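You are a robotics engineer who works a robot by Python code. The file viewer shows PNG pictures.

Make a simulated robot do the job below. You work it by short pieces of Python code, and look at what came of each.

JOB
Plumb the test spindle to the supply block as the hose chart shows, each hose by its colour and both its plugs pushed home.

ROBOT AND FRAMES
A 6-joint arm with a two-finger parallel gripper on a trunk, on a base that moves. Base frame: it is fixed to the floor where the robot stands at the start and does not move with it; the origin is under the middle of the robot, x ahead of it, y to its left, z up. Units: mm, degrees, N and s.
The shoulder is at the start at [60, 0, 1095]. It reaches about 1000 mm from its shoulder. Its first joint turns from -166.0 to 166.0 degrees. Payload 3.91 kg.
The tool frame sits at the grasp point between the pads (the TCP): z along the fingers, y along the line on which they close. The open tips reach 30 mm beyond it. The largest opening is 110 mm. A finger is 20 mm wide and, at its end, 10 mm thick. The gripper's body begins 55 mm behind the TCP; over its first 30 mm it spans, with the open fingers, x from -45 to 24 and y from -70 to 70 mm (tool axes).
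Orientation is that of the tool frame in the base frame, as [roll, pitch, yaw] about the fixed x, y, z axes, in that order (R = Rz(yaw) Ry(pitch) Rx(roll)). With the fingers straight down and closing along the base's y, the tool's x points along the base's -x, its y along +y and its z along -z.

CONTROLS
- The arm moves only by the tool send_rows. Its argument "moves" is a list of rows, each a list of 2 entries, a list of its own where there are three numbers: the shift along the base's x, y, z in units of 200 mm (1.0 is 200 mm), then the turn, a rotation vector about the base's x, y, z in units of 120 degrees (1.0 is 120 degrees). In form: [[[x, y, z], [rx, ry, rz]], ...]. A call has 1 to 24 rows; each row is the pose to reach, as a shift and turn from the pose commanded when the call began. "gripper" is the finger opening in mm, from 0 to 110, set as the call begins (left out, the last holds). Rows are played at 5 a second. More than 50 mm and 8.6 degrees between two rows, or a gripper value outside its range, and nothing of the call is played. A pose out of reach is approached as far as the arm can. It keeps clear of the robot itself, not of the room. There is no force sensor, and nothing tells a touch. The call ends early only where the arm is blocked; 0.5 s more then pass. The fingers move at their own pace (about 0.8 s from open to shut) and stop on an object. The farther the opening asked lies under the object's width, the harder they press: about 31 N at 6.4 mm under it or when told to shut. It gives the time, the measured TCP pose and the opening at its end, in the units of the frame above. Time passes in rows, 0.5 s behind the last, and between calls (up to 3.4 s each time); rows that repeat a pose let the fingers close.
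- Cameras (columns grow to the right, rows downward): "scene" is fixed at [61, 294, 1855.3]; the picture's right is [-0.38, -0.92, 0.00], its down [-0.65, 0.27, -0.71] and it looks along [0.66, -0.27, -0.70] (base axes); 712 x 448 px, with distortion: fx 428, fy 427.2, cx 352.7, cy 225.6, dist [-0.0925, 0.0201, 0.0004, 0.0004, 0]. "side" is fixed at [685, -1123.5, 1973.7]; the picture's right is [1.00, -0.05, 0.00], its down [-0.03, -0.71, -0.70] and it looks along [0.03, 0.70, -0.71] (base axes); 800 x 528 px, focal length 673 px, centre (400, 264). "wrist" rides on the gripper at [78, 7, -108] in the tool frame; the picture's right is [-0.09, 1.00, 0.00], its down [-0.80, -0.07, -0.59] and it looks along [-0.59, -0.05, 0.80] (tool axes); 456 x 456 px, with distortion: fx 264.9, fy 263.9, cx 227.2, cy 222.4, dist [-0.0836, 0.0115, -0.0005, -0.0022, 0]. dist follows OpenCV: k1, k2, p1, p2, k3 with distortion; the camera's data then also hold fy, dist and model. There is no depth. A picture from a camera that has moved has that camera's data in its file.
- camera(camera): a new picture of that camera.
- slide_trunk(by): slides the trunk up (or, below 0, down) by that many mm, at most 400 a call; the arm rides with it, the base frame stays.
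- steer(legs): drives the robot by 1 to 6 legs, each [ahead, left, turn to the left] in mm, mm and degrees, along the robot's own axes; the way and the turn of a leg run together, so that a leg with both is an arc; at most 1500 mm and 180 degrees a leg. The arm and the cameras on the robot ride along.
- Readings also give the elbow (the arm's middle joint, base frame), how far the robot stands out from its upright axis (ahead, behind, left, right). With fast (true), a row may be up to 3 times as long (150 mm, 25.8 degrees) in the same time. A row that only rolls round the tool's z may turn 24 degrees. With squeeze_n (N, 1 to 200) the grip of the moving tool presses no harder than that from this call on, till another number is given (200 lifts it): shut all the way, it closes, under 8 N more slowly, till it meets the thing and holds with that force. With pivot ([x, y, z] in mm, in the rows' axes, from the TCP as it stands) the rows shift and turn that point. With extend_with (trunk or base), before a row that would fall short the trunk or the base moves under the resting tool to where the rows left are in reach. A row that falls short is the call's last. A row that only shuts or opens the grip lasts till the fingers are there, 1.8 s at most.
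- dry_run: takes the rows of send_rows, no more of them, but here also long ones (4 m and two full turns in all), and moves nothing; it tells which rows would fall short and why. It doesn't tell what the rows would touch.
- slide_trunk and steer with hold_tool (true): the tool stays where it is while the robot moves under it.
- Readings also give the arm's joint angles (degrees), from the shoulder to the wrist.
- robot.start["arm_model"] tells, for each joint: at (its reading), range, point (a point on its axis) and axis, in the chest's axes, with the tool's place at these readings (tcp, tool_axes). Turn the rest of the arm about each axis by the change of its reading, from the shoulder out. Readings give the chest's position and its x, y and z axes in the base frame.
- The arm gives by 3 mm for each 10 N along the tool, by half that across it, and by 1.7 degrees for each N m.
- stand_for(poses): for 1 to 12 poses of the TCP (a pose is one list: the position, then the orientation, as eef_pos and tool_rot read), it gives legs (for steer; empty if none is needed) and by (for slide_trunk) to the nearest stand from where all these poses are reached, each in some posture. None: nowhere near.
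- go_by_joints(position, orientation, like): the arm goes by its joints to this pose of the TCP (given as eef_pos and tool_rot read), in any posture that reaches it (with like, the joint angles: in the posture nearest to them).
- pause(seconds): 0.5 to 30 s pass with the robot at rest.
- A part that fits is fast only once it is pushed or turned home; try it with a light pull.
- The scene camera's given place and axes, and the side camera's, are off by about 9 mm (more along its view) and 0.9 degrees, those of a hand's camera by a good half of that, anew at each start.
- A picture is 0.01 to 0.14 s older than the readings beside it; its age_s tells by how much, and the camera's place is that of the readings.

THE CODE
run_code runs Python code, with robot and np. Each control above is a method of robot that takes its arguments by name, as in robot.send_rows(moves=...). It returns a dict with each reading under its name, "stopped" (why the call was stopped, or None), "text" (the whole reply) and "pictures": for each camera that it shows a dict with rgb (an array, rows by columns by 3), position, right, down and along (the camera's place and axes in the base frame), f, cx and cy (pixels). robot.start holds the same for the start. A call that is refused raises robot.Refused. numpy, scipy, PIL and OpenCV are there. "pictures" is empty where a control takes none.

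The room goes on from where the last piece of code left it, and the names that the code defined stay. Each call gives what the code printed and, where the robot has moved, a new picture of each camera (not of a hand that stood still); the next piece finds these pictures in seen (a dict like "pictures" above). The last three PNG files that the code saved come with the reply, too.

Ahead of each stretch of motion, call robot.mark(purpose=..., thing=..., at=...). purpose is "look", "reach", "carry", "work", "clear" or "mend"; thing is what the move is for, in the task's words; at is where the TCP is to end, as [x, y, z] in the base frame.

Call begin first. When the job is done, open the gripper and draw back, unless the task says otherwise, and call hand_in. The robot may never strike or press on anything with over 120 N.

Request:
begin()

```text
The code runs in /workdir/runs/start0.
time_s: 0.0
eef_pos: [208.9, 294.3, 1242.6]
tool_rot: [-180.0, 0.0, -179.9]
gripper_width: 109.9
joint angles: [-74.4, 2.3, 0.0, 92.3, 0.0, 85.4, 74.4]
elbow: [53.4, -31.7, 1527.5]
trunk travel left (down, up): [-510.0, 30.0]
robot x, y, heading: [-3.1, 0.5, -0.2]
stands out: [280.0, 280.0, 363.0, 280.0]
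chest position: [-1.0, -0.0, 1094.6]
chest axes: [[1.0, 0.0, 0.0003], [0.0, 1.0, -0.0006], [-0.0003, 0.0006, 1.0]]
at 0 s; pictures: scene, wrist, side
```

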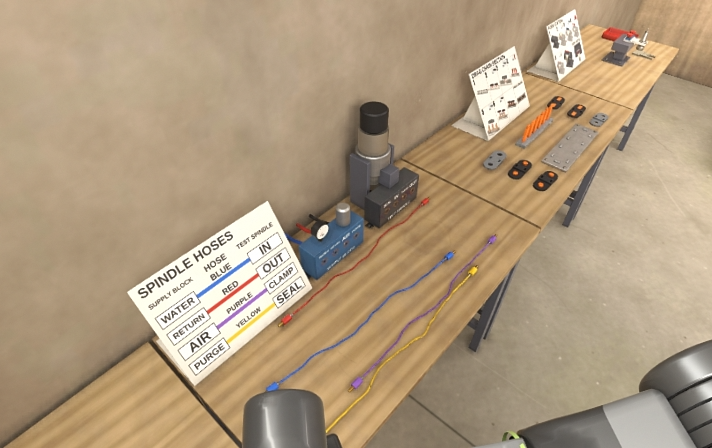

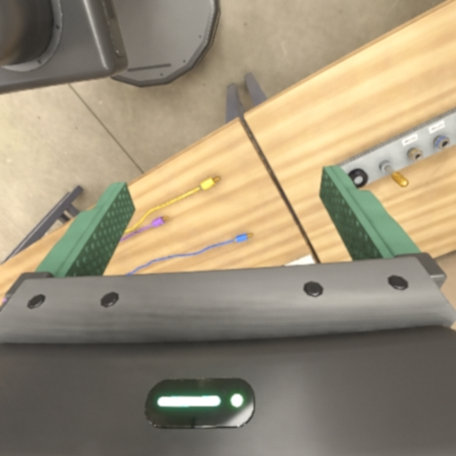

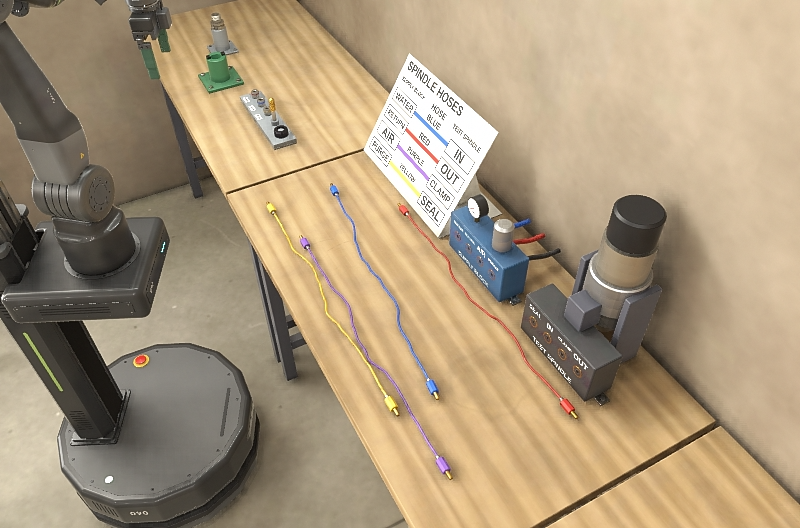

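```python
import numpy as np, cv2, json
from PIL import Image
S=robot.start
print(S.keys())
for k,v in S.items():
    if k not in('pictures',): print(k, v if k!='text' else v[:3000])
for c,p in S['pictures'].items():
    print(c,{k:(v if k!='rgb' else v.shape) for k,v in p.items()})
def crop(img,box,s,name):
    x0,y0,x1,y1=box
    im=Image.fromarray(img[y0:y1,x0:x1]).resize(((x1-x0)*s,(y1-y0)*s),Image.LANCZOS); im.save(name)
P=S['pictures']
crop(P['side']['rgb'],(420,180,680,440),4,'a.png')
crop(P['scene']['rgb'],(260,150,460,330),5,'b.png')
crop(P['side']['rgb'],(240,160,500,500),3,'c.png')
```

```text
dict_keys(['stopped', 'text', 'time_s', 'eef_pos', 'tool_rot', 'gripper_width', 'joint angles', 'elbow', 'trunk travel left (down, up)', 'robot x, y, heading', 'stands out', 'chest position', 'chest axes', 'pictures', 'arm_model'])
stopped None
text time_s: 0.0
eef_pos: [208.9, 294.3, 1242.6]
tool_rot: [-180.0, 0.0, -179.9]
gripper_width: 109.9
joint angles: [-74.4, 2.3, 0.0, 92.3, 0.0, 85.4, 74.4]
elbow: [53.4, -31.7, 1527.5]
trunk travel left (down, up): [-510.0, 30.0]
robot x, y, heading: [-3.1, 0.5, -0.2]
stands out: [280.0, 280.0, 363.0, 280.0]
chest position: [-1.0, -0.0, 1094.6]
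chest axes: [[1.0, 0.0, 0.0003], [0.0, 1.0, -0.0006], [-0.0003, 0.0006, 1.0]]
time_s 0.0
eef_pos [208.9, 294.3, 1242.6]
tool_rot [-180.0, 0.0, -179.9]
gripper_width 109.9
joint angles [-74.4, 2.3, 0.0, 92.3, 0.0, 85.4, 74.4]
elbow [53.4, -31.7, 1527.5]
trunk travel left (down, up) [-510.0, 30.0]
robot x, y, heading [-3.1, 0.5, -0.2]
stands out [280.0, 280.0, 363.0, 280.0]
chest position [-1.0, -0.0, 1094.6]
chest axes [[1.0, 0.0, 0.0003], [0.0, 1.0, -0.0006], [-0.0003, 0.0006, 1.0]]
arm_model {'at': [-74.39, 2.28, 0.0, 92.34, -0.01, 85.38, 74.39], 'range': [[-164.0, 164.0], [-84.0, 118.0], [0.0, 0.0], [2.0, 152.0], [-164.0, 164.0], [-115.0, 115.0], [-172.0, 172.0]], 'point': [[60.2, -0.5, -179.9], [60.3, -0.6, 0.1], [61.7, 4.2, 129.0], [51.5, -32.6, 431.7], [81.3, 74.2, 372.7], [209.7, 291.7, 353.1], [209.7, 291.7, 283.1]], 'axis': [[-0.0003, 0.0006, -1.0], [-0.9631, 0.269, 0.0004], [0.0, 0.0, 0.0], [-0.9631, 0.269, 0.0004], [0.2682, 0.96, -0.0801], [-0.9631, 0.269, 0.0003], [-0.0002, 0.0005, -1.0]], 'slides': [False, False, False, False, False, False, False], 'tcp': [209.6, 291.8, 148.1], 'tool_axes': [[-1.0, 0.0, 0.0002], [0.0, 1.0, 0.0005], [-0.0002, 0.0005, -1.0]]}
scene {'position': array([  61. ,  294. , 1855.3]), 'right': array([-0.3825, -0.924 ,  0.    ]), 'down': array([-0.6474,  0.268 , -0.7135]), 'along': array([ 0.6593, -0.2729, -0.7006]), 'f': 428.0, 'cx': 352.7, 'cy': 225.6, 'fy': 427.2, 'dist': array([-0.0925,  0.0201,  0.0004,  0.0004,  0.    ]), 'model': 'radial', 'age_s': 0.108, 'rgb': (448, 712, 3)}
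wrist {'position': array([ 131.8,  300.1, 1349.7]), 'right': array([ 0.0875,  0.9961, -0.0015]), 'down': array([ 0.8014, -0.0695,  0.5941]), 'along': array([ 0.5918, -0.0531, -0.8044]), 'f': 264.9, 'cx': 227.2, 'cy': 222.4, 'fy': 263.9, 'dist': array([-0.0836,  0.0115, -0.0005, -0.0022,  0.    ]), 'model': 'radial', 'age_s': 0.098, 'rgb': (456, 456, 3)}
side {'position': array([  685. , -1123.5,  1973.7]), 'right': array([ 0.9989, -0.0478,  0.    ]), 'down': array([-0.034 , -0.7093, -0.7041]), 'along': array([ 0.0337,  0.7033, -0.7101]), 'f': 673.2, 'cx': 400.0, 'cy': 264.0, 'age_s': 0.111, 'rgb': (528, 800, 3)}
at 0 s; pictures: a.png, b.png, c.png
```

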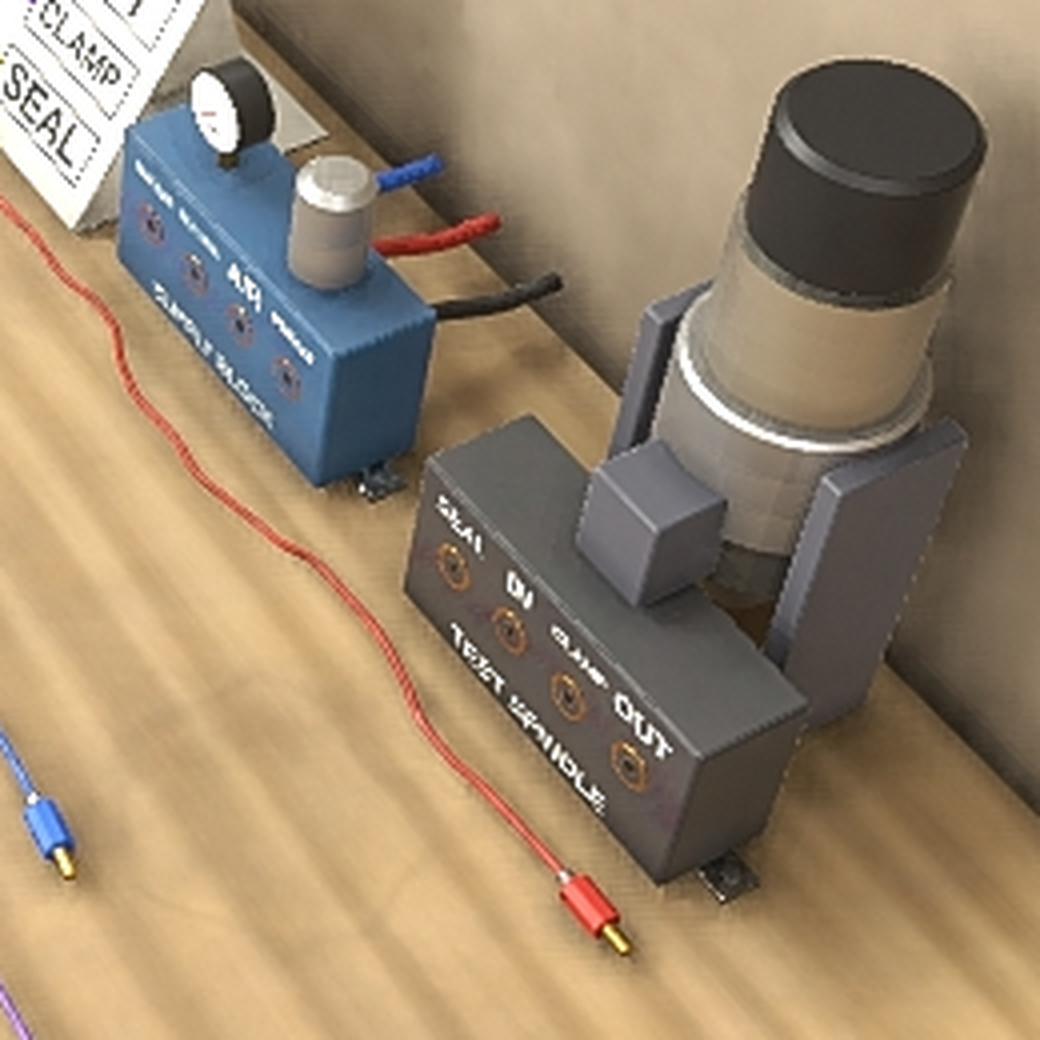

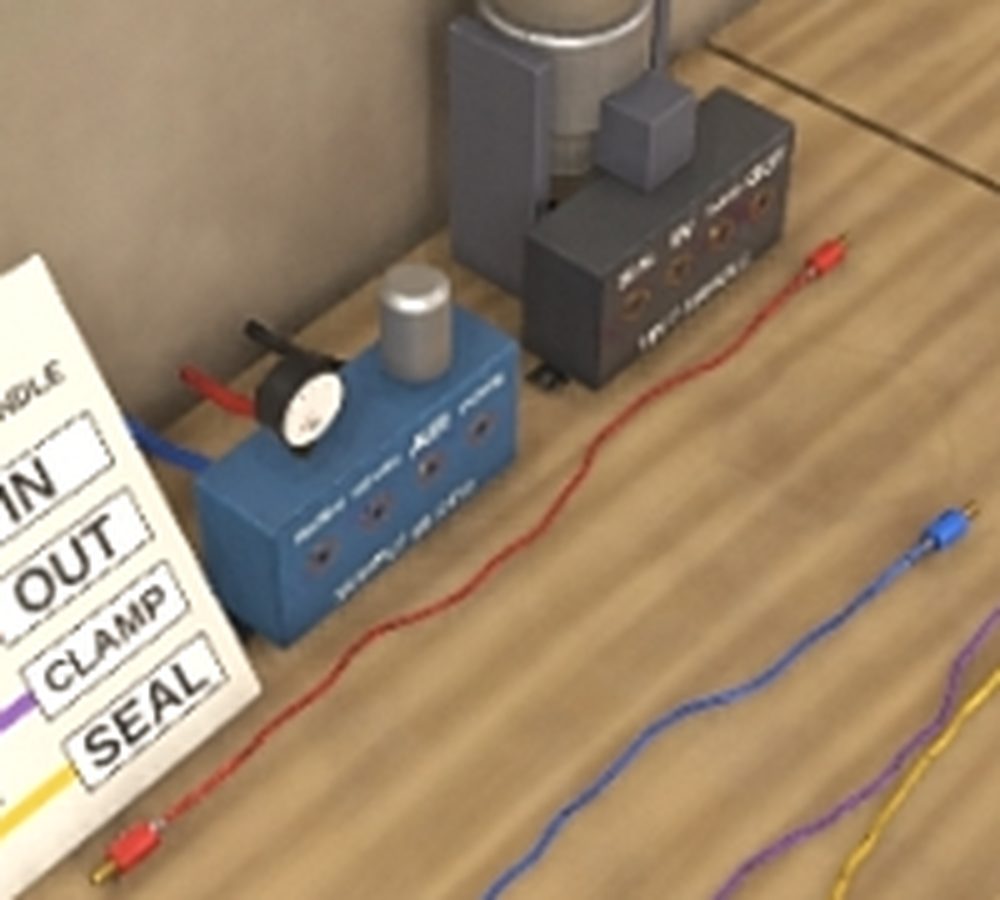

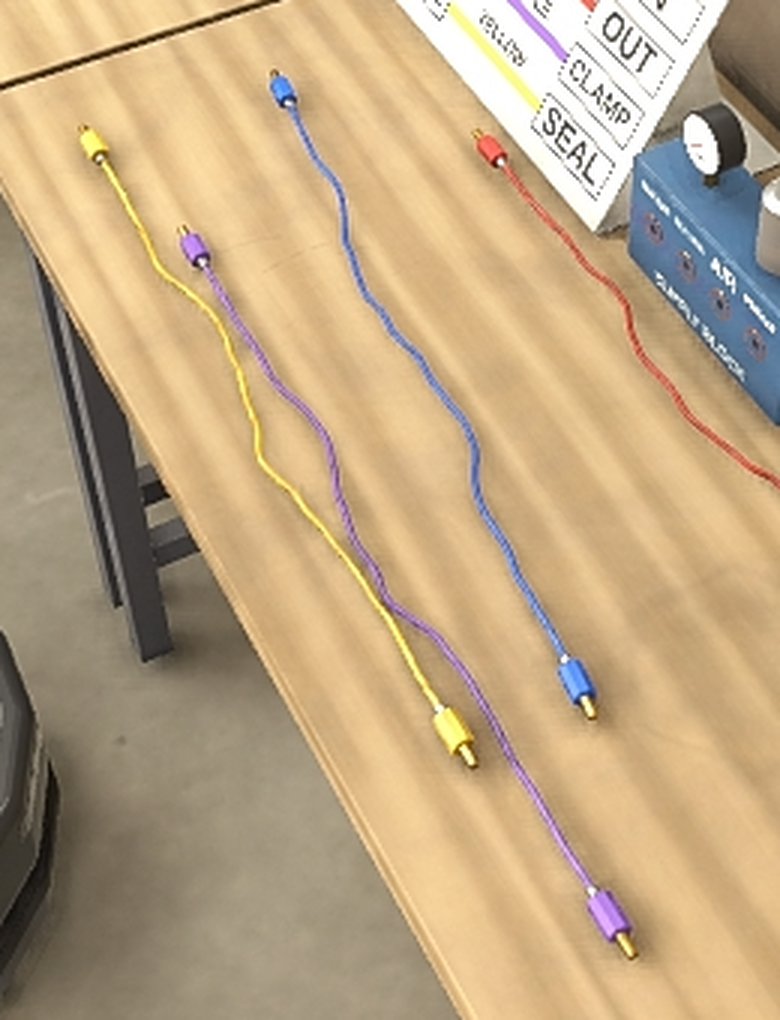

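```python
from scipy.spatial.transform import Rotation as Rot
np.set_printoptions(precision=1,suppress=True)
def Kd(p):
    K=np.array([[p['f'],0,p['cx']],[0,p.get('fy',p['f']),p['cy']],[0,0,1.]])
    return K,np.array(p.get('dist',np.zeros(5)),float)
def camR(p):
    R=np.array([p['right'],p['down'],p['along']],float).T
    u,s,vt=np.linalg.svd(R); return u@vt
def ray(p,uv):
    K,d=Kd(p)
    n=cv2.undistortPointsIter(np.array([[uv]],float),K,d,None,None,(3,50,1e-9))[0,0]
    v=camR(p)@np.array([n[0],n[1],1.]); return np.array(p['position'],float),v/np.linalg.norm(v)
def proj(p,X):
    K,d=Kd(p); X=np.atleast_2d(np.array(X,float))
    Xc=(X-p['position'])@camR(p)
    return cv2.projectPoints(Xc,np.zeros(3),np.zeros(3),K,d)[0][:,0]
def tri(obs):
    A=np.zeros((3,3));b=np.zeros(3);rs=[]
    for p,uv in obs:
        o,v=ray(p,uv);M=np.eye(3)-np.outer(v,v);A+=M;b+=M@o;rs.append((o,M))
    X=np.linalg.solve(A,b); return X,np.array([np.linalg.norm(M@(X-o)) for o,M in rs])
def onz(p,uv,z):
    o,v=ray(p,uv);return o+v*(z-o[2])/v[2]
sd=lambda x,y:(420+(x+.5)/4-.5,180+(y+.5)/4-.5)
sc=lambda x,y:(260+(x+.5)/5-.5,150+(y+.5)/5-.5)
sd2=lambda x,y:(240+(x+.5)/3-.5,160+(y+.5)/3-.5)
pts={'WATER':(sd(151,225),sc(321,555)),'RETURN':(sd(195,274),sc(376,511)),'AIR':(sd(241,325),sc(429,468)),'PURGE':(sd(288,378),sc(481,428)),
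'SEAL':(sd(452,567),sc(635,303)),'IN':(sd(510,631),sc(679,268)),'CLAMP':(sd(568,697),sc(720,235)),'OUT':(sd(630,767),sc(761,203)),
'redR':(sd(591,904),sc(826,257)),'redL':(sd2(491,150),sc(134,846)),'blueR':(sd(49,829),sc(946,528)),
'blueL':(sd2(283,90),(273,387)),'purL':(sd2(194,246),(356.5,383)),'purR':(sd2(608,912),(491.5,240)),'yelR':(sd2(453,731),(473,271)),
'blk_bl':(sd(120,262),sc(286,648)),'blk_br':(sd(320,487),sc(518,457)),'blk_tl':(sd(128,130),sc(279,531)),'blk_tr':(sd(331,352),sc(518,345)),
'sp_bl':(sd(405,592),sc(597,389)),'sp_br':(sd(660,884),sc(786,232)),'sp_tl':(sd(428,461),sc(603,274)),'sp_tr':(sd(698,758),sc(794,125))}
W={}
for k,(a,b) in pts.items():
    X,e=tri([(P['side'],a),(P['scene'],b)]);W[k]=X;print(k,X,e)
crop(P['scene']['rgb'],(110,190,330,400),5,'a.png')
crop(P['wrist']['rgb'],(0,0,456,456),2,'b.png')
```

```text
WATER [878.   51.1 875.7] [1.2 1.2]
RETURN [899.1   7.7 875.6] [1.3 1.3]
AIR [920.4 -36.  875.6] [1.4 1.4]
PURGE [941.  -79.7 875.5] [1.9 1.9]
SEAL [1008.3 -221.9  876.5] [1. 1.]
IN [1030.1 -265.9  876. ] [1.4 1.4]
CLAMP [1051.2 -308.8  875.3] [1.3 1.3]
OUT [1072.5 -352.8  874.6] [1.6 1.6]
redR [1050.6 -399.8  825.7] [2.2 2.2]
redL [756.  210.7 825.6] [2.1 2.1]
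blueR [ 786.7 -341.2  825.1] [0.8 0.8]
blueL [573.3 300.2 827. ] [2.5 2.5]
purL [504.3 101.6 825.6] [1.9 1.9]
purR [ 791.5 -511.5  823.8] [1.8 1.8]
yelR [ 701.  -376.5  825. ] [1.4 1.4]
blk_bl [865.2  82.  815.9] [1.6 1.6]
blk_br [ 959.1 -113.5  818.7] [3.2 3.2]
blk_tl [863.8  80.  925.7] [1.9 1.9]
blk_tr [ 954.8 -110.2  926.3] [2.5 2.5]
sp_bl [ 996.1 -190.3  817.7] [1.3 1.3]
sp_br [1088.9 -388.   823.1] [1.9 1.9]
sp_tl [ 995.  -189.4  924.8] [0.9 0.9]
sp_tr [1089.  -383.4  923.8] [1.1 1.1]
at 0 s; pictures: a.png, b.png
```

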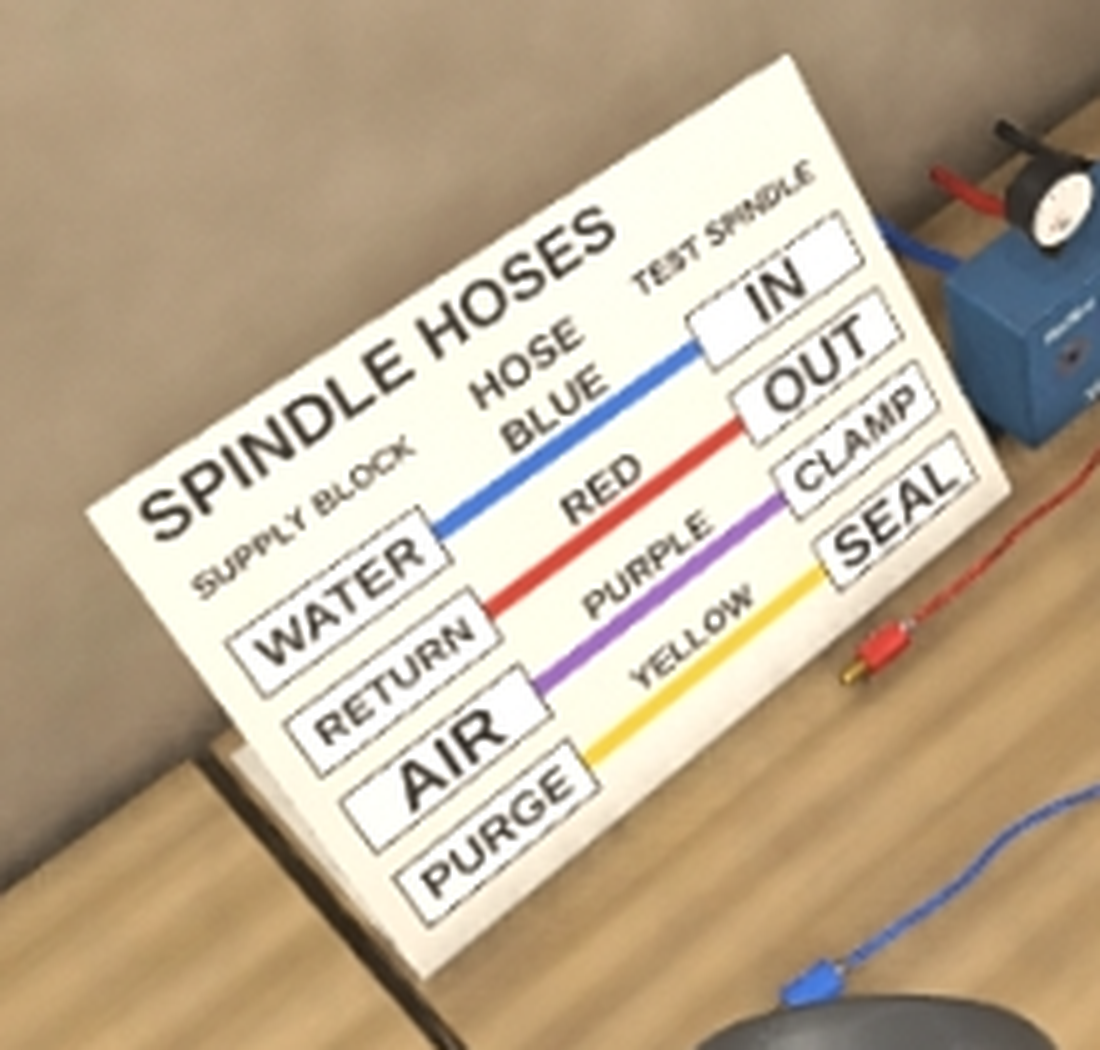

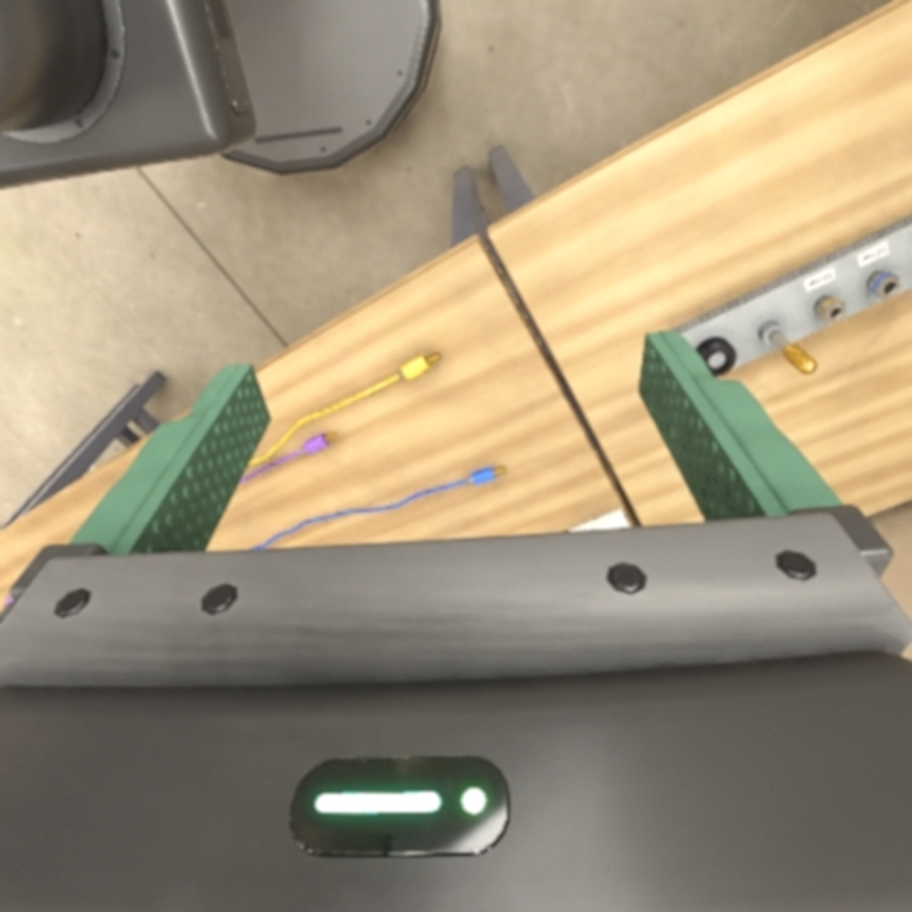

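```python
ports=['WATER','RETURN','AIR','PURGE','SEAL','IN','CLAMP','OUT']
PP=np.array([W[k] for k in ports]); d=np.linalg.svd(PP[:,:2]-PP[:,:2].mean(0))[2][0]; d=d*np.sign(d[1])
TH=np.degrees(np.arctan2(-d[0],d[1])); print('heading',TH)
RB=Rot.from_euler('z',TH,degrees=True).as_matrix()
toB=lambda X:np.array(X,float)@RB
frB=lambda B:np.array(B,float)@RB.T
for k,v in W.items(): print(k,toB(v))
sc2=lambda x,y:(110+(x+.5)/5-.5,190+(y+.5)/5-.5)
for k,(a,b) in {'ch_tl':((409.5,54),sc2(86,512)),'ch_tr':((498.5,132),sc2(789,55)),'ch_br':(sd(76,228),sc2(1011,490)),'ch_bl':((363.5,150),sc2(425,980)),
 'cube_tfr':(sd(659,534),sc(695,97)),'cube_tfl':(sd(592,474),sc(648,126)),'cyl_top':(sd(335,180),sc(415,283)),'gauge':(sd(217,110),sc(313,409)),'sp_top':(sd(880,120),(374,108))}.items():
    X,e=tri([(P['side'],a),(P['scene'],b)]);print(k,toB(X),e)
for uv in [(228,193),(408,527),(300,327),(716,426)]: print('edge',toB(onz(P['side'],uv,816)))
print('yelL',toB(onz(P['side'],sd2(93,143),825)))
crop(P['side']['rgb'],(90,0,220,100),8,'a.png')
crop(P['scene']['rgb'],(230,330,400,448),6,'b.png')
```

```text
heading 25.64125061975921
WATER [ 813.6 -333.9  875.7]
RETURN [ 813.9 -382.2  875.6]
AIR [ 814.2 -430.7  875.6]
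PURGE [ 813.9 -479.   875.5]
SEAL [ 813.  -636.4  876.5]
IN [ 813.6 -685.5  876. ]
CLAMP [ 814.  -733.3  875.3]
OUT [ 814.2 -782.2  874.6]
redR [ 774.1 -815.1  825.7]
redL [ 772.7 -137.2  825.6]
blueR [ 561.6 -648.   825.1]
blueL [646.8  22.5 827. ]
purL [ 498.6 -126.6  825.6]
purR [ 492.3 -803.6  823.8]
yelR [ 469.  -642.8  825. ]
blk_bl [ 815.5 -300.5  815.9]
blk_br [ 815.5 -517.3  818.7]
blk_tl [ 813.4 -301.7  925.7]
blk_tr [ 813.1 -512.5  926.3]
sp_bl [ 815.6 -602.6  817.7]
sp_br [ 813.7 -821.   823.1]
sp_tl [ 815.  -601.3  924.8]
sp_tr [ 815.9 -816.9  923.8]
ch_tl [ 951.3  157.3 1081.3] [2.4 2.4]
ch_tr [ 951.8 -264.9 1083. ] [3. 3.]
ch_br [ 802.8 -265.6  820.5] [3.1 3.1]
ch_bl [800.4 155.8 819.7] [2.7 2.7]
cube_tfr [ 846.  -732.3  981.9] [2.5 2.5]
cube_tfl [ 846.2 -684.4  981.4] [0.7 0.7]
cyl_top [ 846.8 -456.4  994.6] [0.9 0.9]
gauge [ 836.4 -355.5  971.3] [2.7 2.7]
sp_top [ 941.8 -707.2 1186.6] [2.1 2.1]
edge [396.3 159.7 816. ]
edge [ 382.  -874.8  816. ]
edge [ 388.6 -367.   816. ]
edge [1008.6 -985.5  816. ]
yelL [473.9  38.  825. ]
at 0 s; pictures: a.png, b.png
```

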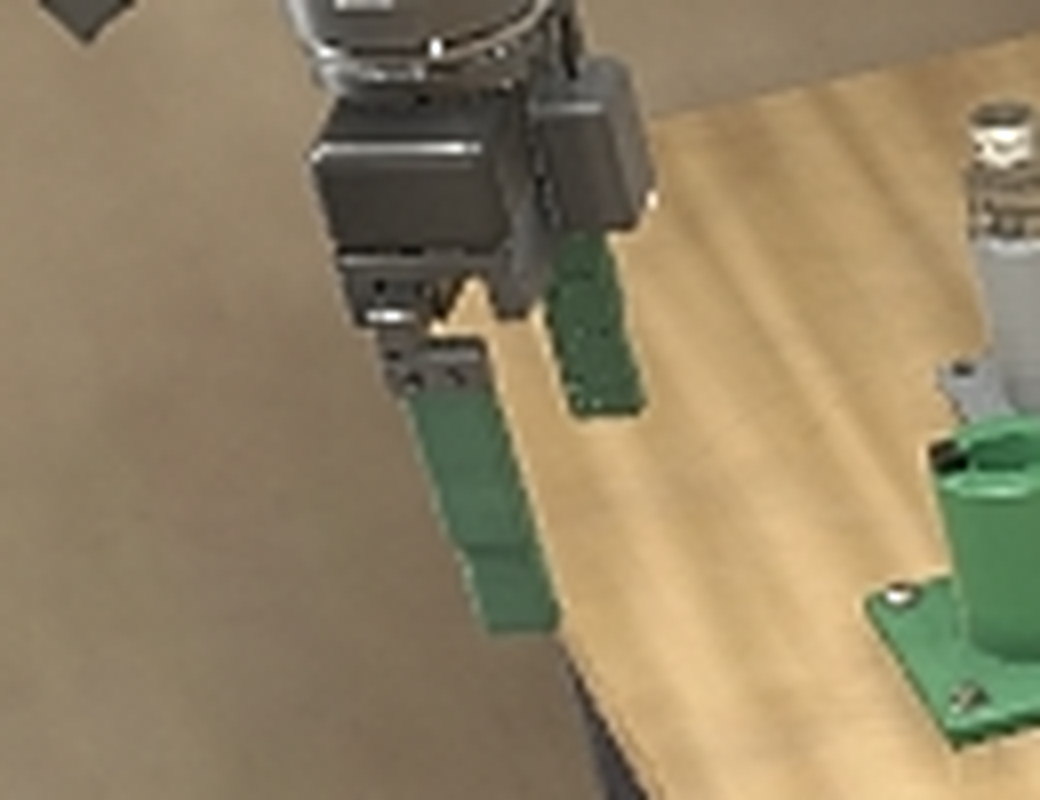

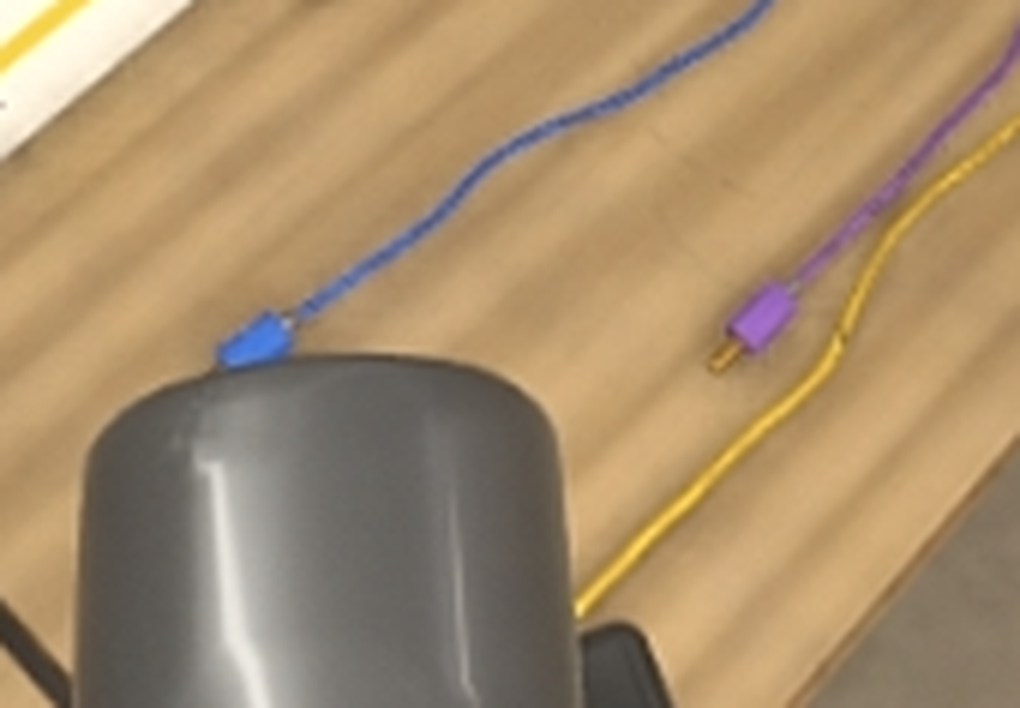

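```python
from scipy.optimize import least_squares
AM=S['arm_model']
def fk(q):
    R=np.eye(3);t=np.zeros(3)
    for i in range(7):
        ax=np.array(AM['axis'][i]);
        if np.linalg.norm(ax)<.5: continue
        Ri=Rot.from_rotvec(ax/np.linalg.norm(ax)*np.radians(q[i]-AM['at'][i])).as_matrix();p=np.array(AM['point'][i])
        t=R@(p-Ri@p)+t;R=R@Ri
    return R@np.array(AM['tcp'])+t,R@np.array(AM['tool_axes']).T
def toolR(psi,tau):  # bench-frame heading psi of the pin, lean tau; base-frame matrix
    p=np.radians(psi+TH);t=np.radians(tau);d=np.array([np.cos(p),np.sin(p),0]);z=np.array([0,0,1.])
    zt=np.sin(t)*d-np.cos(t)*z;yt=np.array([-np.sin(p),np.cos(p),0]);return np.array([np.cross(yt,zt),yt,zt]).T
def ik(p,R,q0):
    idx=[0,1,3,4,5,6]
    def f(x):
        q=np.zeros(7);q[idx]=x;a,b=fk(q);return np.r_[a-p,Rot.from_matrix(b@R.T).as_rotvec()*300]
    r=least_squares(f,np.array(q0)[idx]);q=np.zeros(7);q[idx]=r.x;return q,np.abs(r.fun).max()
T={'redL':([763,-137,847],90),'RET':([795,-382,897],0),'redR':([735,-815,847],-90),'OUT':([795,-782,897],0),'blueL':([647,22,847],90),'WATER':([795,-334,897],0),
'blueR':([561,-648,847],-90),'purL':([498,-126,847],90),'purR':([492,-803,847],-90),'yelL':([474,38,847],90),'yelR':([469,-643,847],-90),'PURGE':([795,-479,897],0)}
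st=np.array([70,-450,1094.6])
for k,(b,psi) in T.items():
    p=np.array(b)-st;R=RB.T@toolR(psi,15);az=np.degrees(np.arctan2(p[1],p[0]-60))
    print(k,*ik(p,R,[-az,40,0,80,0,60,az-psi]))
rpy=lambda R:list(Rot.from_matrix(R).as_euler('xyz',degrees=True))
r=robot.stand_for(poses=[list(frB(b))+rpy(toolR(psi,15)) for b,psi in T.values()]);print(r['text'])
print(toB(onz(P['side'],(291,379),0)))
```

```text
redL [-27.6  72.3   0.   45.4  16.   56.2 -70.6] 1.8421211827169212e-13
RET [-12.4  60.9   0.   66.2  -5.2  38.4  16.1] 2.2737367544323206e-13
redR [ 22.   72.6   0.   51.3 -17.8  51.7  78.6] 7.958078640513122e-13
OUT [ 23.1  69.6   0.   43.8   7.3  53.  -26.8] 2.2737367544323206e-13
blueL [-44.5  70.3   0.   50.7  14.1  49.2 -53.8] 4.547473508864641e-13
WATER [-16.7  61.7   0.   64.7  -6.8  39.4  21.5] 2.2737367544323206e-13
blueR [ 12.1  55.1   0.  102.7 -38.9  23.8 113.9] 2.3590018827235326e-12
purL [-43.8  54.    0.   92.3  25.7  25.5 -68.6] 3.8160026888885517e-11
purR [ 33.5  55.9   0.  100.1 -39.4  19.9  93.3] 2.7284841053187847e-12
yelL [-58.2  60.5   0.   75.6  14.8  32.  -43.6] 3.321879347984337e-13
yelR [ 21.2  51.7   0.  121.1 -83.4  14.1 151.3] 8.026290743146092e-11
PURGE [-3.4 60.5  0.  66.3 -1.5 38.2  4.5] 5.684341886080802e-14
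legs: [[300.0, -300.0, 0.0]]
by: 0.0
[451.3  92.4   0. ]
at 0 s; pictures: scene, wrist, side
```

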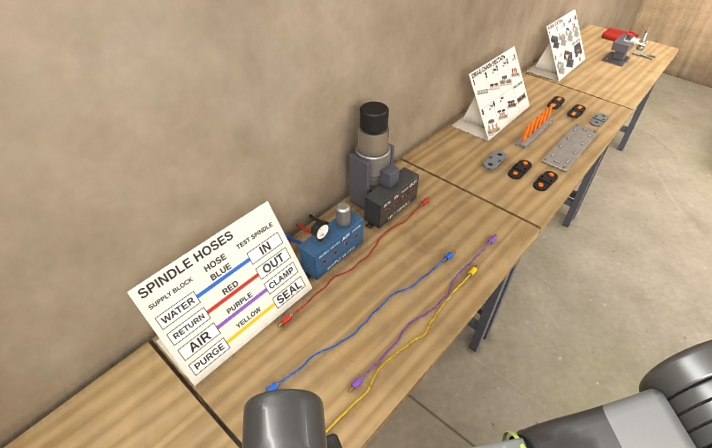

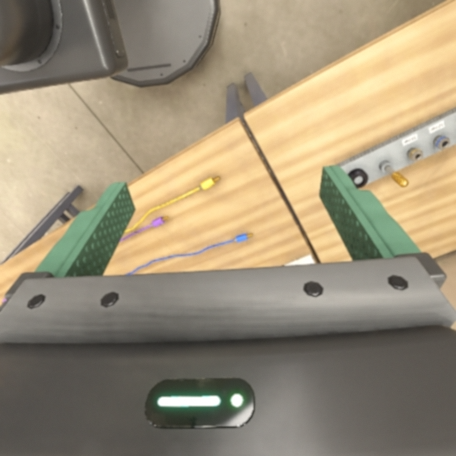

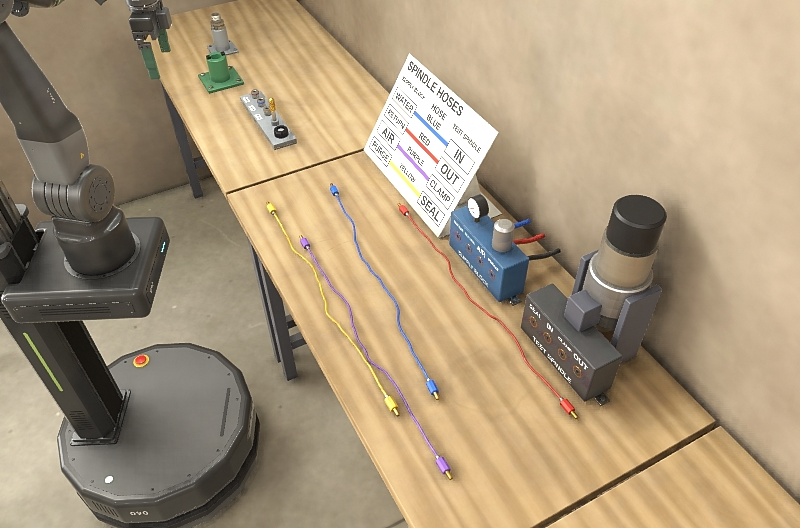

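```python
for st in ([60,-450,1094.6-120],[60,-450,1094.6-200],[40,-450,1094.6-160]):
  print(st)
  for k,(b,psi) in T.items():
    p=np.array(b)-st;R=RB.T@toolR(psi,15);az=np.degrees(np.arctan2(p[1],p[0]-60))
    print('  ',k,ik(p,R,[-az,40,0,80,0,60,az-psi])[0])
for z in (850,900,950):
    print(z,[onz(P['side'],uv,z) for uv in [(160,217),(168,240),(155,290),(148,317)]])
```

```text
[60, -450, 974.5999999999999]
   redL [-27.3  63.8   0.   42.5  14.4  67.4 -67.5]
   RET [-12.3  52.1   0.   61.   -4.   52.3  14.3]
   redR [ 21.6  63.9   0.   47.9 -15.6  63.4  74.8]
   OUT [ 22.8  62.5   0.   38.1   6.3  65.6 -24.7]
   blueL [-44.   61.2   0.   48.4  12.3  60.5 -51.2]
   WATER [-16.5  53.    0.   59.5  -5.3  53.2  19.2]
   blueR [ 10.7  40.7   0.   98.4 -23.2  40.4  97. ]
   purL [-43.4  40.    0.   91.6  17.3  39.2 -59.1]
   purR [ 31.6  41.8   0.   95.7 -21.8  36.4  75.4]
   yelL [-57.5  48.9   0.   74.4  11.4  44.6 -39.8]
   yelR [ 13.   33.6   0.  114.4 -28.7  31.7 101.5]
   PURGE [-3.4 51.7  0.  61.3 -1.2 52.   4. ]
[60, -450, 894.5999999999999]
   redL [-27.3  59.    0.   38.8  13.7  75.6 -65.4]
   RET [-12.3  47.4   0.   56.   -3.6  62.   13.6]
   redR [ 21.6  59.    0.   44.  -14.7  71.9  72.4]
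   OUT [ 22.8  59.    0.   32.2   5.9  75.  -23.6]
   blueL [-44.   56.2   0.   44.9  11.5  68.8 -49.2]
   WATER [-16.5  48.3   0.   54.4  -4.8  62.9  18.2]
   blueR [ 10.5  32.5   0.   94.4 -18.9  51.9  91.1]
   purL [-43.5  32.    0.   88.8  14.2  49.7 -54.8]
   purR [ 31.4  33.9   0.   91.7 -17.4  47.8  69.6]
   yelL [-57.5  42.4   0.   71.4   9.9  53.9 -37.5]
   yelR [ 12.4  23.3   0.  109.4 -20.7  45.8  91.9]
   PURGE [-3.4 46.9  0.  56.4 -1.  61.8  3.8]
[40, -450, 934.5999999999999]
   redL [-26.6  64.    0.   35.3  13.9  74.3 -66.5]
   RET [-11.9  52.1   0.   53.9  -3.6  59.4  13.3]
   redR [ 21.   63.9   0.   40.7 -14.9  70.4  73.4]
   OUT [ 22.2  63.6   0.   29.5   5.8  73.1 -23.2]
   blueL [-42.8  60.7   0.   42.6  11.9  66.9 -50.9]
   WATER [-16.   53.1   0.   52.3  -4.8  60.3  17.8]
   blueR [ 10.1  38.2   0.   93.1 -20.2  47.8  93.4]
   purL [-41.8  37.4   0.   87.6  15.5  45.9 -58.1]
   purR [ 30.2  39.2   0.   91.  -18.9  43.7  72.8]
   yelL [-55.8  46.8   0.   70.5  10.8  50.7 -40.2]
   yelR [ 12.   29.9   0.  108.9 -23.1  40.3  95.7]
   PURGE [-3.3 51.7  0.  54.2 -1.  59.1  3.7]
850 [array([140.9, 185.4, 850. ]), array([177.5,  98.7, 850. ]), array([180.3, -66.8, 850. ]), array([ 181.7, -146.8,  850. ])]
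900 [array([165.1, 127.1, 900. ]), array([200.1,  44.3, 900. ]), array([ 202.8, -113.9,  900. ]), array([ 204.1, -190.3,  900. ])]
950 [array([189.3,  68.9, 950. ]), array([222.7, -10. , 950. ]), array([ 225.2, -160.9,  950. ]), array([ 226.5, -233.8,  950. ])]
at 0 s; pictures: none, as the robot has not moved
```

```python
dW=frB([60,-450,0]);th=np.radians(TH)
v=Rot.from_euler('z',-th/2).apply(dW)/(np.sin(th/2)/(th/2));print(v)
robot.mark(purpose='reach',thing='red hose, its plug for the supply block',at=[float(x) for x in frB([269,-156,1093])])
r=robot.steer(legs=[[float(v[0]),float(v[1]),float(TH)]]);print(r['text'])
LOG=[('start',S),('steer',r)]
if not r['stopped']:
    r=robot.slide_trunk(by=-150);print(r['text']);LOG.append(('trunk',r))
```

```text
[ 159.7 -429.     0. ]
time_s: 2.9
eef_pos: [309.8, -24.5, 1242.4]
tool_rot: [-180.0, 0.0, -154.0]
gripper_width: 109.9
joint angles: [-74.4, 2.3, 0.0, 92.3, 0.0, 85.4, 74.4]
elbow: [309.4, -385.2, 1528.3]
trunk travel left (down, up): [-510.0, 30.0]
robot x, y, heading: [249.4, -378.9, 25.6]
stands out: [280.0, 280.0, 364.0, 280.0]
chest position: [250.1, -379.0, 1095.1]
chest axes: [[0.8997, 0.4366, 0.0004], [-0.4366, 0.8997, -0.0011], [-0.0009, 0.0008, 1.0]]
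time_s: 5.3
eef_pos: [310.1, -25.7, 1092.7]
tool_rot: [-180.0, 0.0, -154.0]
gripper_width: 109.9
joint angles: [-74.4, 2.4, 0.0, 92.3, 0.0, 85.4, 74.4]
elbow: [309.9, -384.2, 1376.3]
trunk travel left (down, up): [-360.0, 180.0]
robot x, y, heading: [249.5, -379.0, 25.6]
stands out: [280.0, 280.0, 364.0, 280.0]
chest position: [248.7, -379.9, 945.2]
chest axes: [[0.8997, 0.4365, 0.0003], [-0.4365, 0.8997, -0.0006], [-0.0005, 0.0004, 1.0]]
at 5 s; pictures: scene, wrist, side
```

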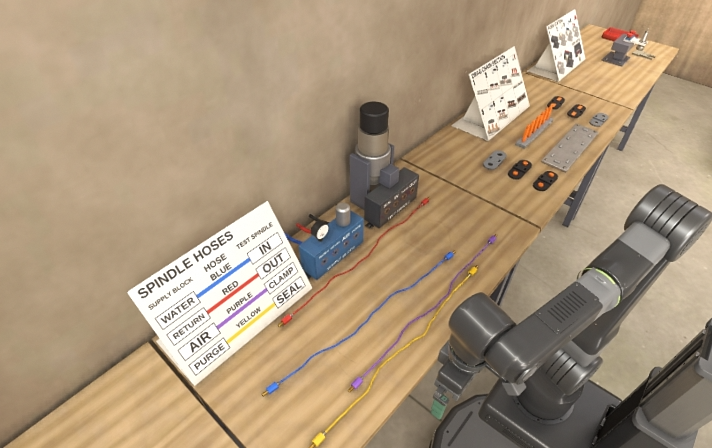

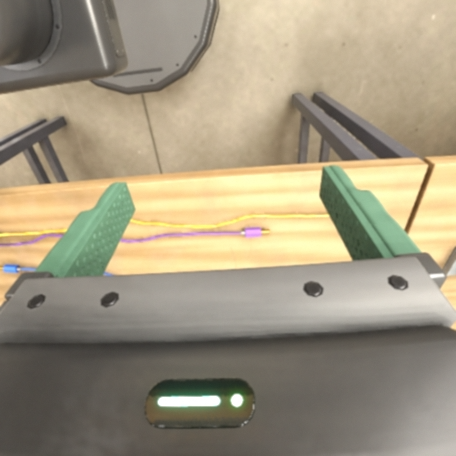

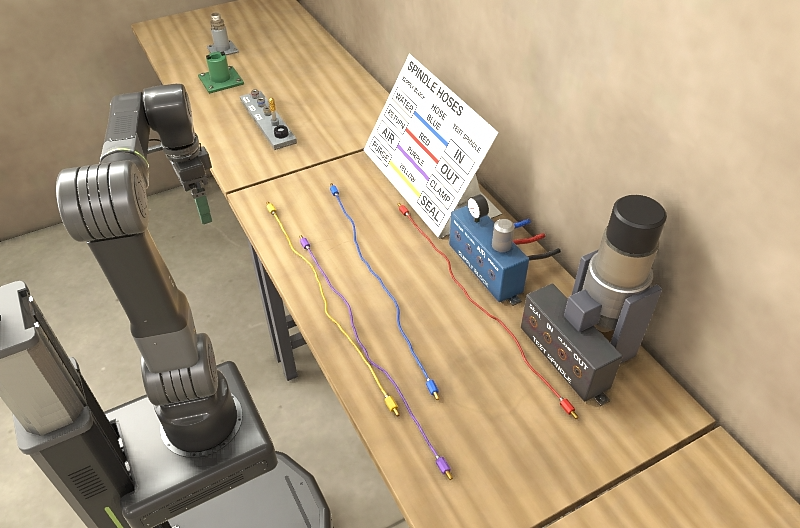

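```python
from scipy.interpolate import CubicSpline,PchipInterpolator
from PIL import ImageDraw
def poseof(r): return np.array(r['eef_pos'],float),Rot.from_euler('xyz',r['tool_rot'],degrees=True).as_matrix()
for nm,rr,pw in [('start',S,S['pictures']['wrist']),('now',r,seen['wrist'])]:
    p,R=poseof(rr);print(nm,np.round((pw['position']-p)@R,2).tolist(),np.round(R.T@camR(pw),4).T.tolist())
print(seen['wrist'].keys())
PICS=[dict(name='start',r=S,pics=S['pictures']),dict(name='stand',r=r,pics=dict(seen))]
p,R=poseof(r);pw=seen['wrist']
fin=np.array([[x,y,30] for y in(-65,-55,55,65) for x in(10,-10)],float)
uv=proj(pw,p+fin@R.T);print(np.c_[fin,uv])
def show(img,box,s,name,pts=None,lines=None,grid=False):
    x0,y0,x1,y1=[int(round(v)) for v in box]
    im=Image.fromarray(img).crop((x0,y0,x1,y1)).resize(((x1-x0)*s,(y1-y0)*s),Image.BICUBIC);d=ImageDraw.Draw(im)
    f=lambda u:((u[0]-x0+.5)*s-.5,(u[1]-y0+.5)*s-.5)
    if pts is not None:
        for u in pts:
            a,b=f(u);d.line([a-4,b,a+4,b],fill=(255,0,255));d.line([a,b-4,a,b+4],fill=(255,0,255))
    for L in (lines or []): d.line([f(u) for u in L],fill=(0,255,255))
    if name: im.save(name)
    return im
a=show(pw['rgb'],(80,160,160,240),8,None,uv);b=show(pw['rgb'],(300,150,380,230),8,None,uv)
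im=Image.new('RGB',(1280,640));im.paste(a,(0,0));im.paste(b,(640,0));im.save('a.png')
for k,(t,rr) in {'redL':(sc(97,878),sc(160,828)),'redR':(sc(845,240),sc(806,273))}.items():
    A=toB(onz(P['scene'],t,825));B=toB(onz(P['scene'],rr,825));print(k,A,B,np.degrees(np.arctan2(*(A-B)[[1,0]])))
A=toB(onz(P['side'],sd(626,950),825));B=toB(onz(P['side'],sd(565,877),825));print(A,B,np.degrees(np.arctan2(*(A-B)[[1,0]])))
```

```text
start [77.09, 5.93, -107.1] [[-0.0892, 0.996, 0.0015], [-0.8012, -0.0709, -0.5941], [-0.5916, -0.0542, 0.8044]]
now [77.19, 8.5, -109.1] [[-0.0905, 0.9959, 0.0025], [-0.8004, -0.0712, -0.5952], [-0.5925, -0.0559, 0.8036]]
dict_keys(['position', 'right', 'down', 'along', 'f', 'cx', 'cy', 'fy', 'dist', 'model', 'age_s', 'rgb'])
[[ 10.  -65.   30.  115.2 182.7]
 [-10.  -65.   30.  125.5 210.3]
 [ 10.  -55.   30.  131.2 181.2]
 [-10.  -55.   30.  140.6 209.1]
 [ 10.   55.   30.  319.4 166. ]
 [-10.   55.   30.  315.9 195.9]
 [ 10.   65.   30.  336.7 164.8]
 [-10.   65.   30.  332.  194.8]]
redL [ 770.4 -108.9  825. ] [ 768.8 -155.2  825. ] 88.01853935373428
redR [ 772.5 -840.   825. ] [ 772.6 -790.4  825. ] -90.14234279943751
[ 775.6 -843.3  825. ] [ 775.5 -795.5  825. ] -89.88151629268712
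at 5 s; pictures: a.png
```

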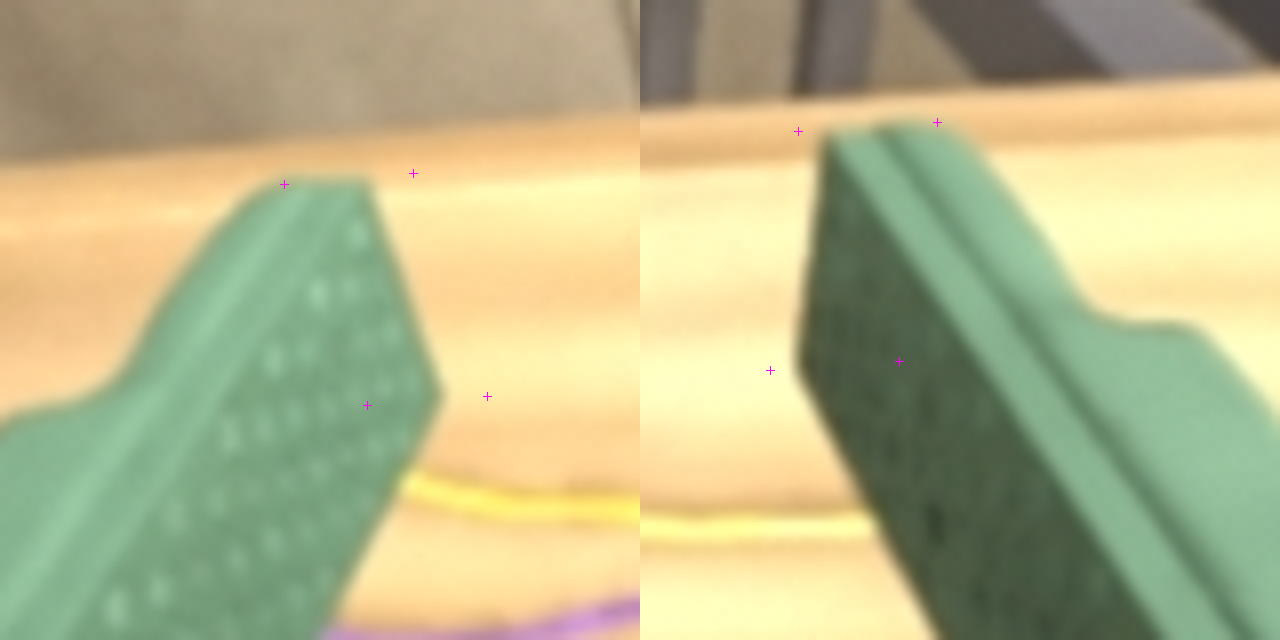

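```python
CMD=np.r_[toB([310.0,-25.1,1092.6]),-154.02+180-TH,0.]
def plan(wps,v=42,w=7.6,nmin=2,start=None):
    s0=CMD if start is None else start
    Q=np.vstack([s0]+[np.array(x,float) for x in wps])
    def cost(D): return np.maximum(np.linalg.norm(D[:,:3],axis=1)/v,np.linalg.norm(D[:,3:],axis=1)/w)
    t=np.r_[0,np.cumsum(np.maximum(cost(np.diff(Q,axis=0)),1e-3))]
    f=PchipInterpolator(t,Q);tt=np.linspace(0,t[-1],600);D=f(tt)
    c=np.r_[0,np.cumsum(cost(np.diff(D,axis=0))+1e-9)];L=c[-1]
    n=max(nmin,int(np.ceil(L)))
    while True:
        wt=np.ones(n)
        if n>=3: wt[0]=.55;wt[-1]=.4
        if n>=6: wt[1]=.9;wt[-2]=.75
        if L/wt.sum()<=1.0: break
        n+=1
    s=np.cumsum(wt)/wt.sum()*L
    return f(np.interp(s,c,tt))
def rows_of(Q,c=None):
    c=CMD if c is None else c
    R0=toolR(c[3],c[4]);p0=frB(c[:3])
    return [[((frB(q[:3])-p0)/200).tolist(),(Rot.from_matrix(toolR(q[3],q[4])@R0.T).as_rotvec(degrees=True)/120).tolist()] for q in Q]
def meas(r):
    p,R=poseof(r);Rb=RB.T@R;y=Rb[:,1];psi=np.degrees(np.arctan2(-y[0],y[1]))
    d=np.array([np.cos(np.radians(psi)),np.sin(np.radians(psi)),0]);tau=np.degrees(np.arctan2(Rb[:,2]@d,-Rb[2,2]))
    return np.r_[toB(p),psi,tau,np.degrees(np.arcsin(y[2]))]
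GRIP=110
def play(Q,name='',**kw):
    global CMD,r,GRIP
    Q=np.atleast_2d(np.array(Q,float))
    for i in range(0,len(Q),24):
        r=robot.send_rows(moves=rows_of(Q[i:i+24]),**kw);CMD=Q[i:i+24][-1].copy()
        if r['stopped']: print('STOPPED',r['text']);break
    GRIP=kw.get('gripper',GRIP)
    m=meas(r);print(name,'t',r['time_s'],'n',len(Q),'cmd',CMD,'meas-cmd',np.round(m[:5]-CMD,2).tolist(),'roll %.2f'%m[5],'w',r['gripper_width'],'q',r['joint angles'],'chest z',r['chest position'][2])
    LOG.append((name,r,CMD.copy()));return r
def go(wps,name='',v=42,w=7.6,nmin=2,**kw): return play(plan(wps,v,w,nmin),name,**kw)
def snap(name,cams=('wrist','side','scene')):
    pics={c:robot.camera(camera=c)['pictures'][c] for c in cams}
    PICS.append(dict(name=name,r=r,pics=pics,cmd=CMD.copy()));return pics
def mark(purpose,thing,b): robot.mark(purpose=purpose,thing=thing,at=[float(x) for x in frB(b[:3])])
wps=[[560,-170,1040,55,9],[742,-168,950,89,15]]
Q=plan(wps);print(Q);print(robot.dry_run(moves=rows_of(Q))['text'])
mark('reach','red hose, its plug for the supply block',[763,-145,847])
play(Q,'pre redL',gripper=52)
pc=snap('pre redL')
show(pc['wrist']['rgb'],(0,0,456,300),3,'a.png');
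```

```text
[[ 289.8 -158.4 1092.1    4.3    0.6]
 [ 324.4 -160.8 1089.7   10.8    1.7]
 [ 362.9 -163.3 1085.1   18.1    2.8]
 [ 401.4 -165.5 1078.7   25.3    4. ]
 [ 440.  -167.3 1070.8   32.5    5.2]
 [ 478.5 -168.7 1061.7   39.7    6.4]
 [ 517.1 -169.6 1051.7   47.     7.6]
 [ 555.6 -170.  1041.2   54.2    8.9]
 [ 594.  -170.  1028.8   61.4   10.1]
 [ 631.2 -169.9 1012.9   68.3   11.3]
 [ 667.3 -169.6  994.5   75.1   12.5]
 [ 702.4 -169.1  974.4   81.6   13.7]
 [ 728.3 -168.4  958.6   86.4   14.5]
 [ 742.  -168.   950.    89.    15. ]]
every row is in reach
pre redL t 9.1 n 14 cmd [ 742. -168.  950.   89.   15.] meas-cmd [-1.02, -0.21, 0.4, -0.07, 0.1] roll -0.10 w 51.8 q [-25.7, 51.3, 0.0, 44.9, 13.6, 77.1, -65.5] chest z 944.0
at 9 s; pictures: scene, wrist, side, a.png
```

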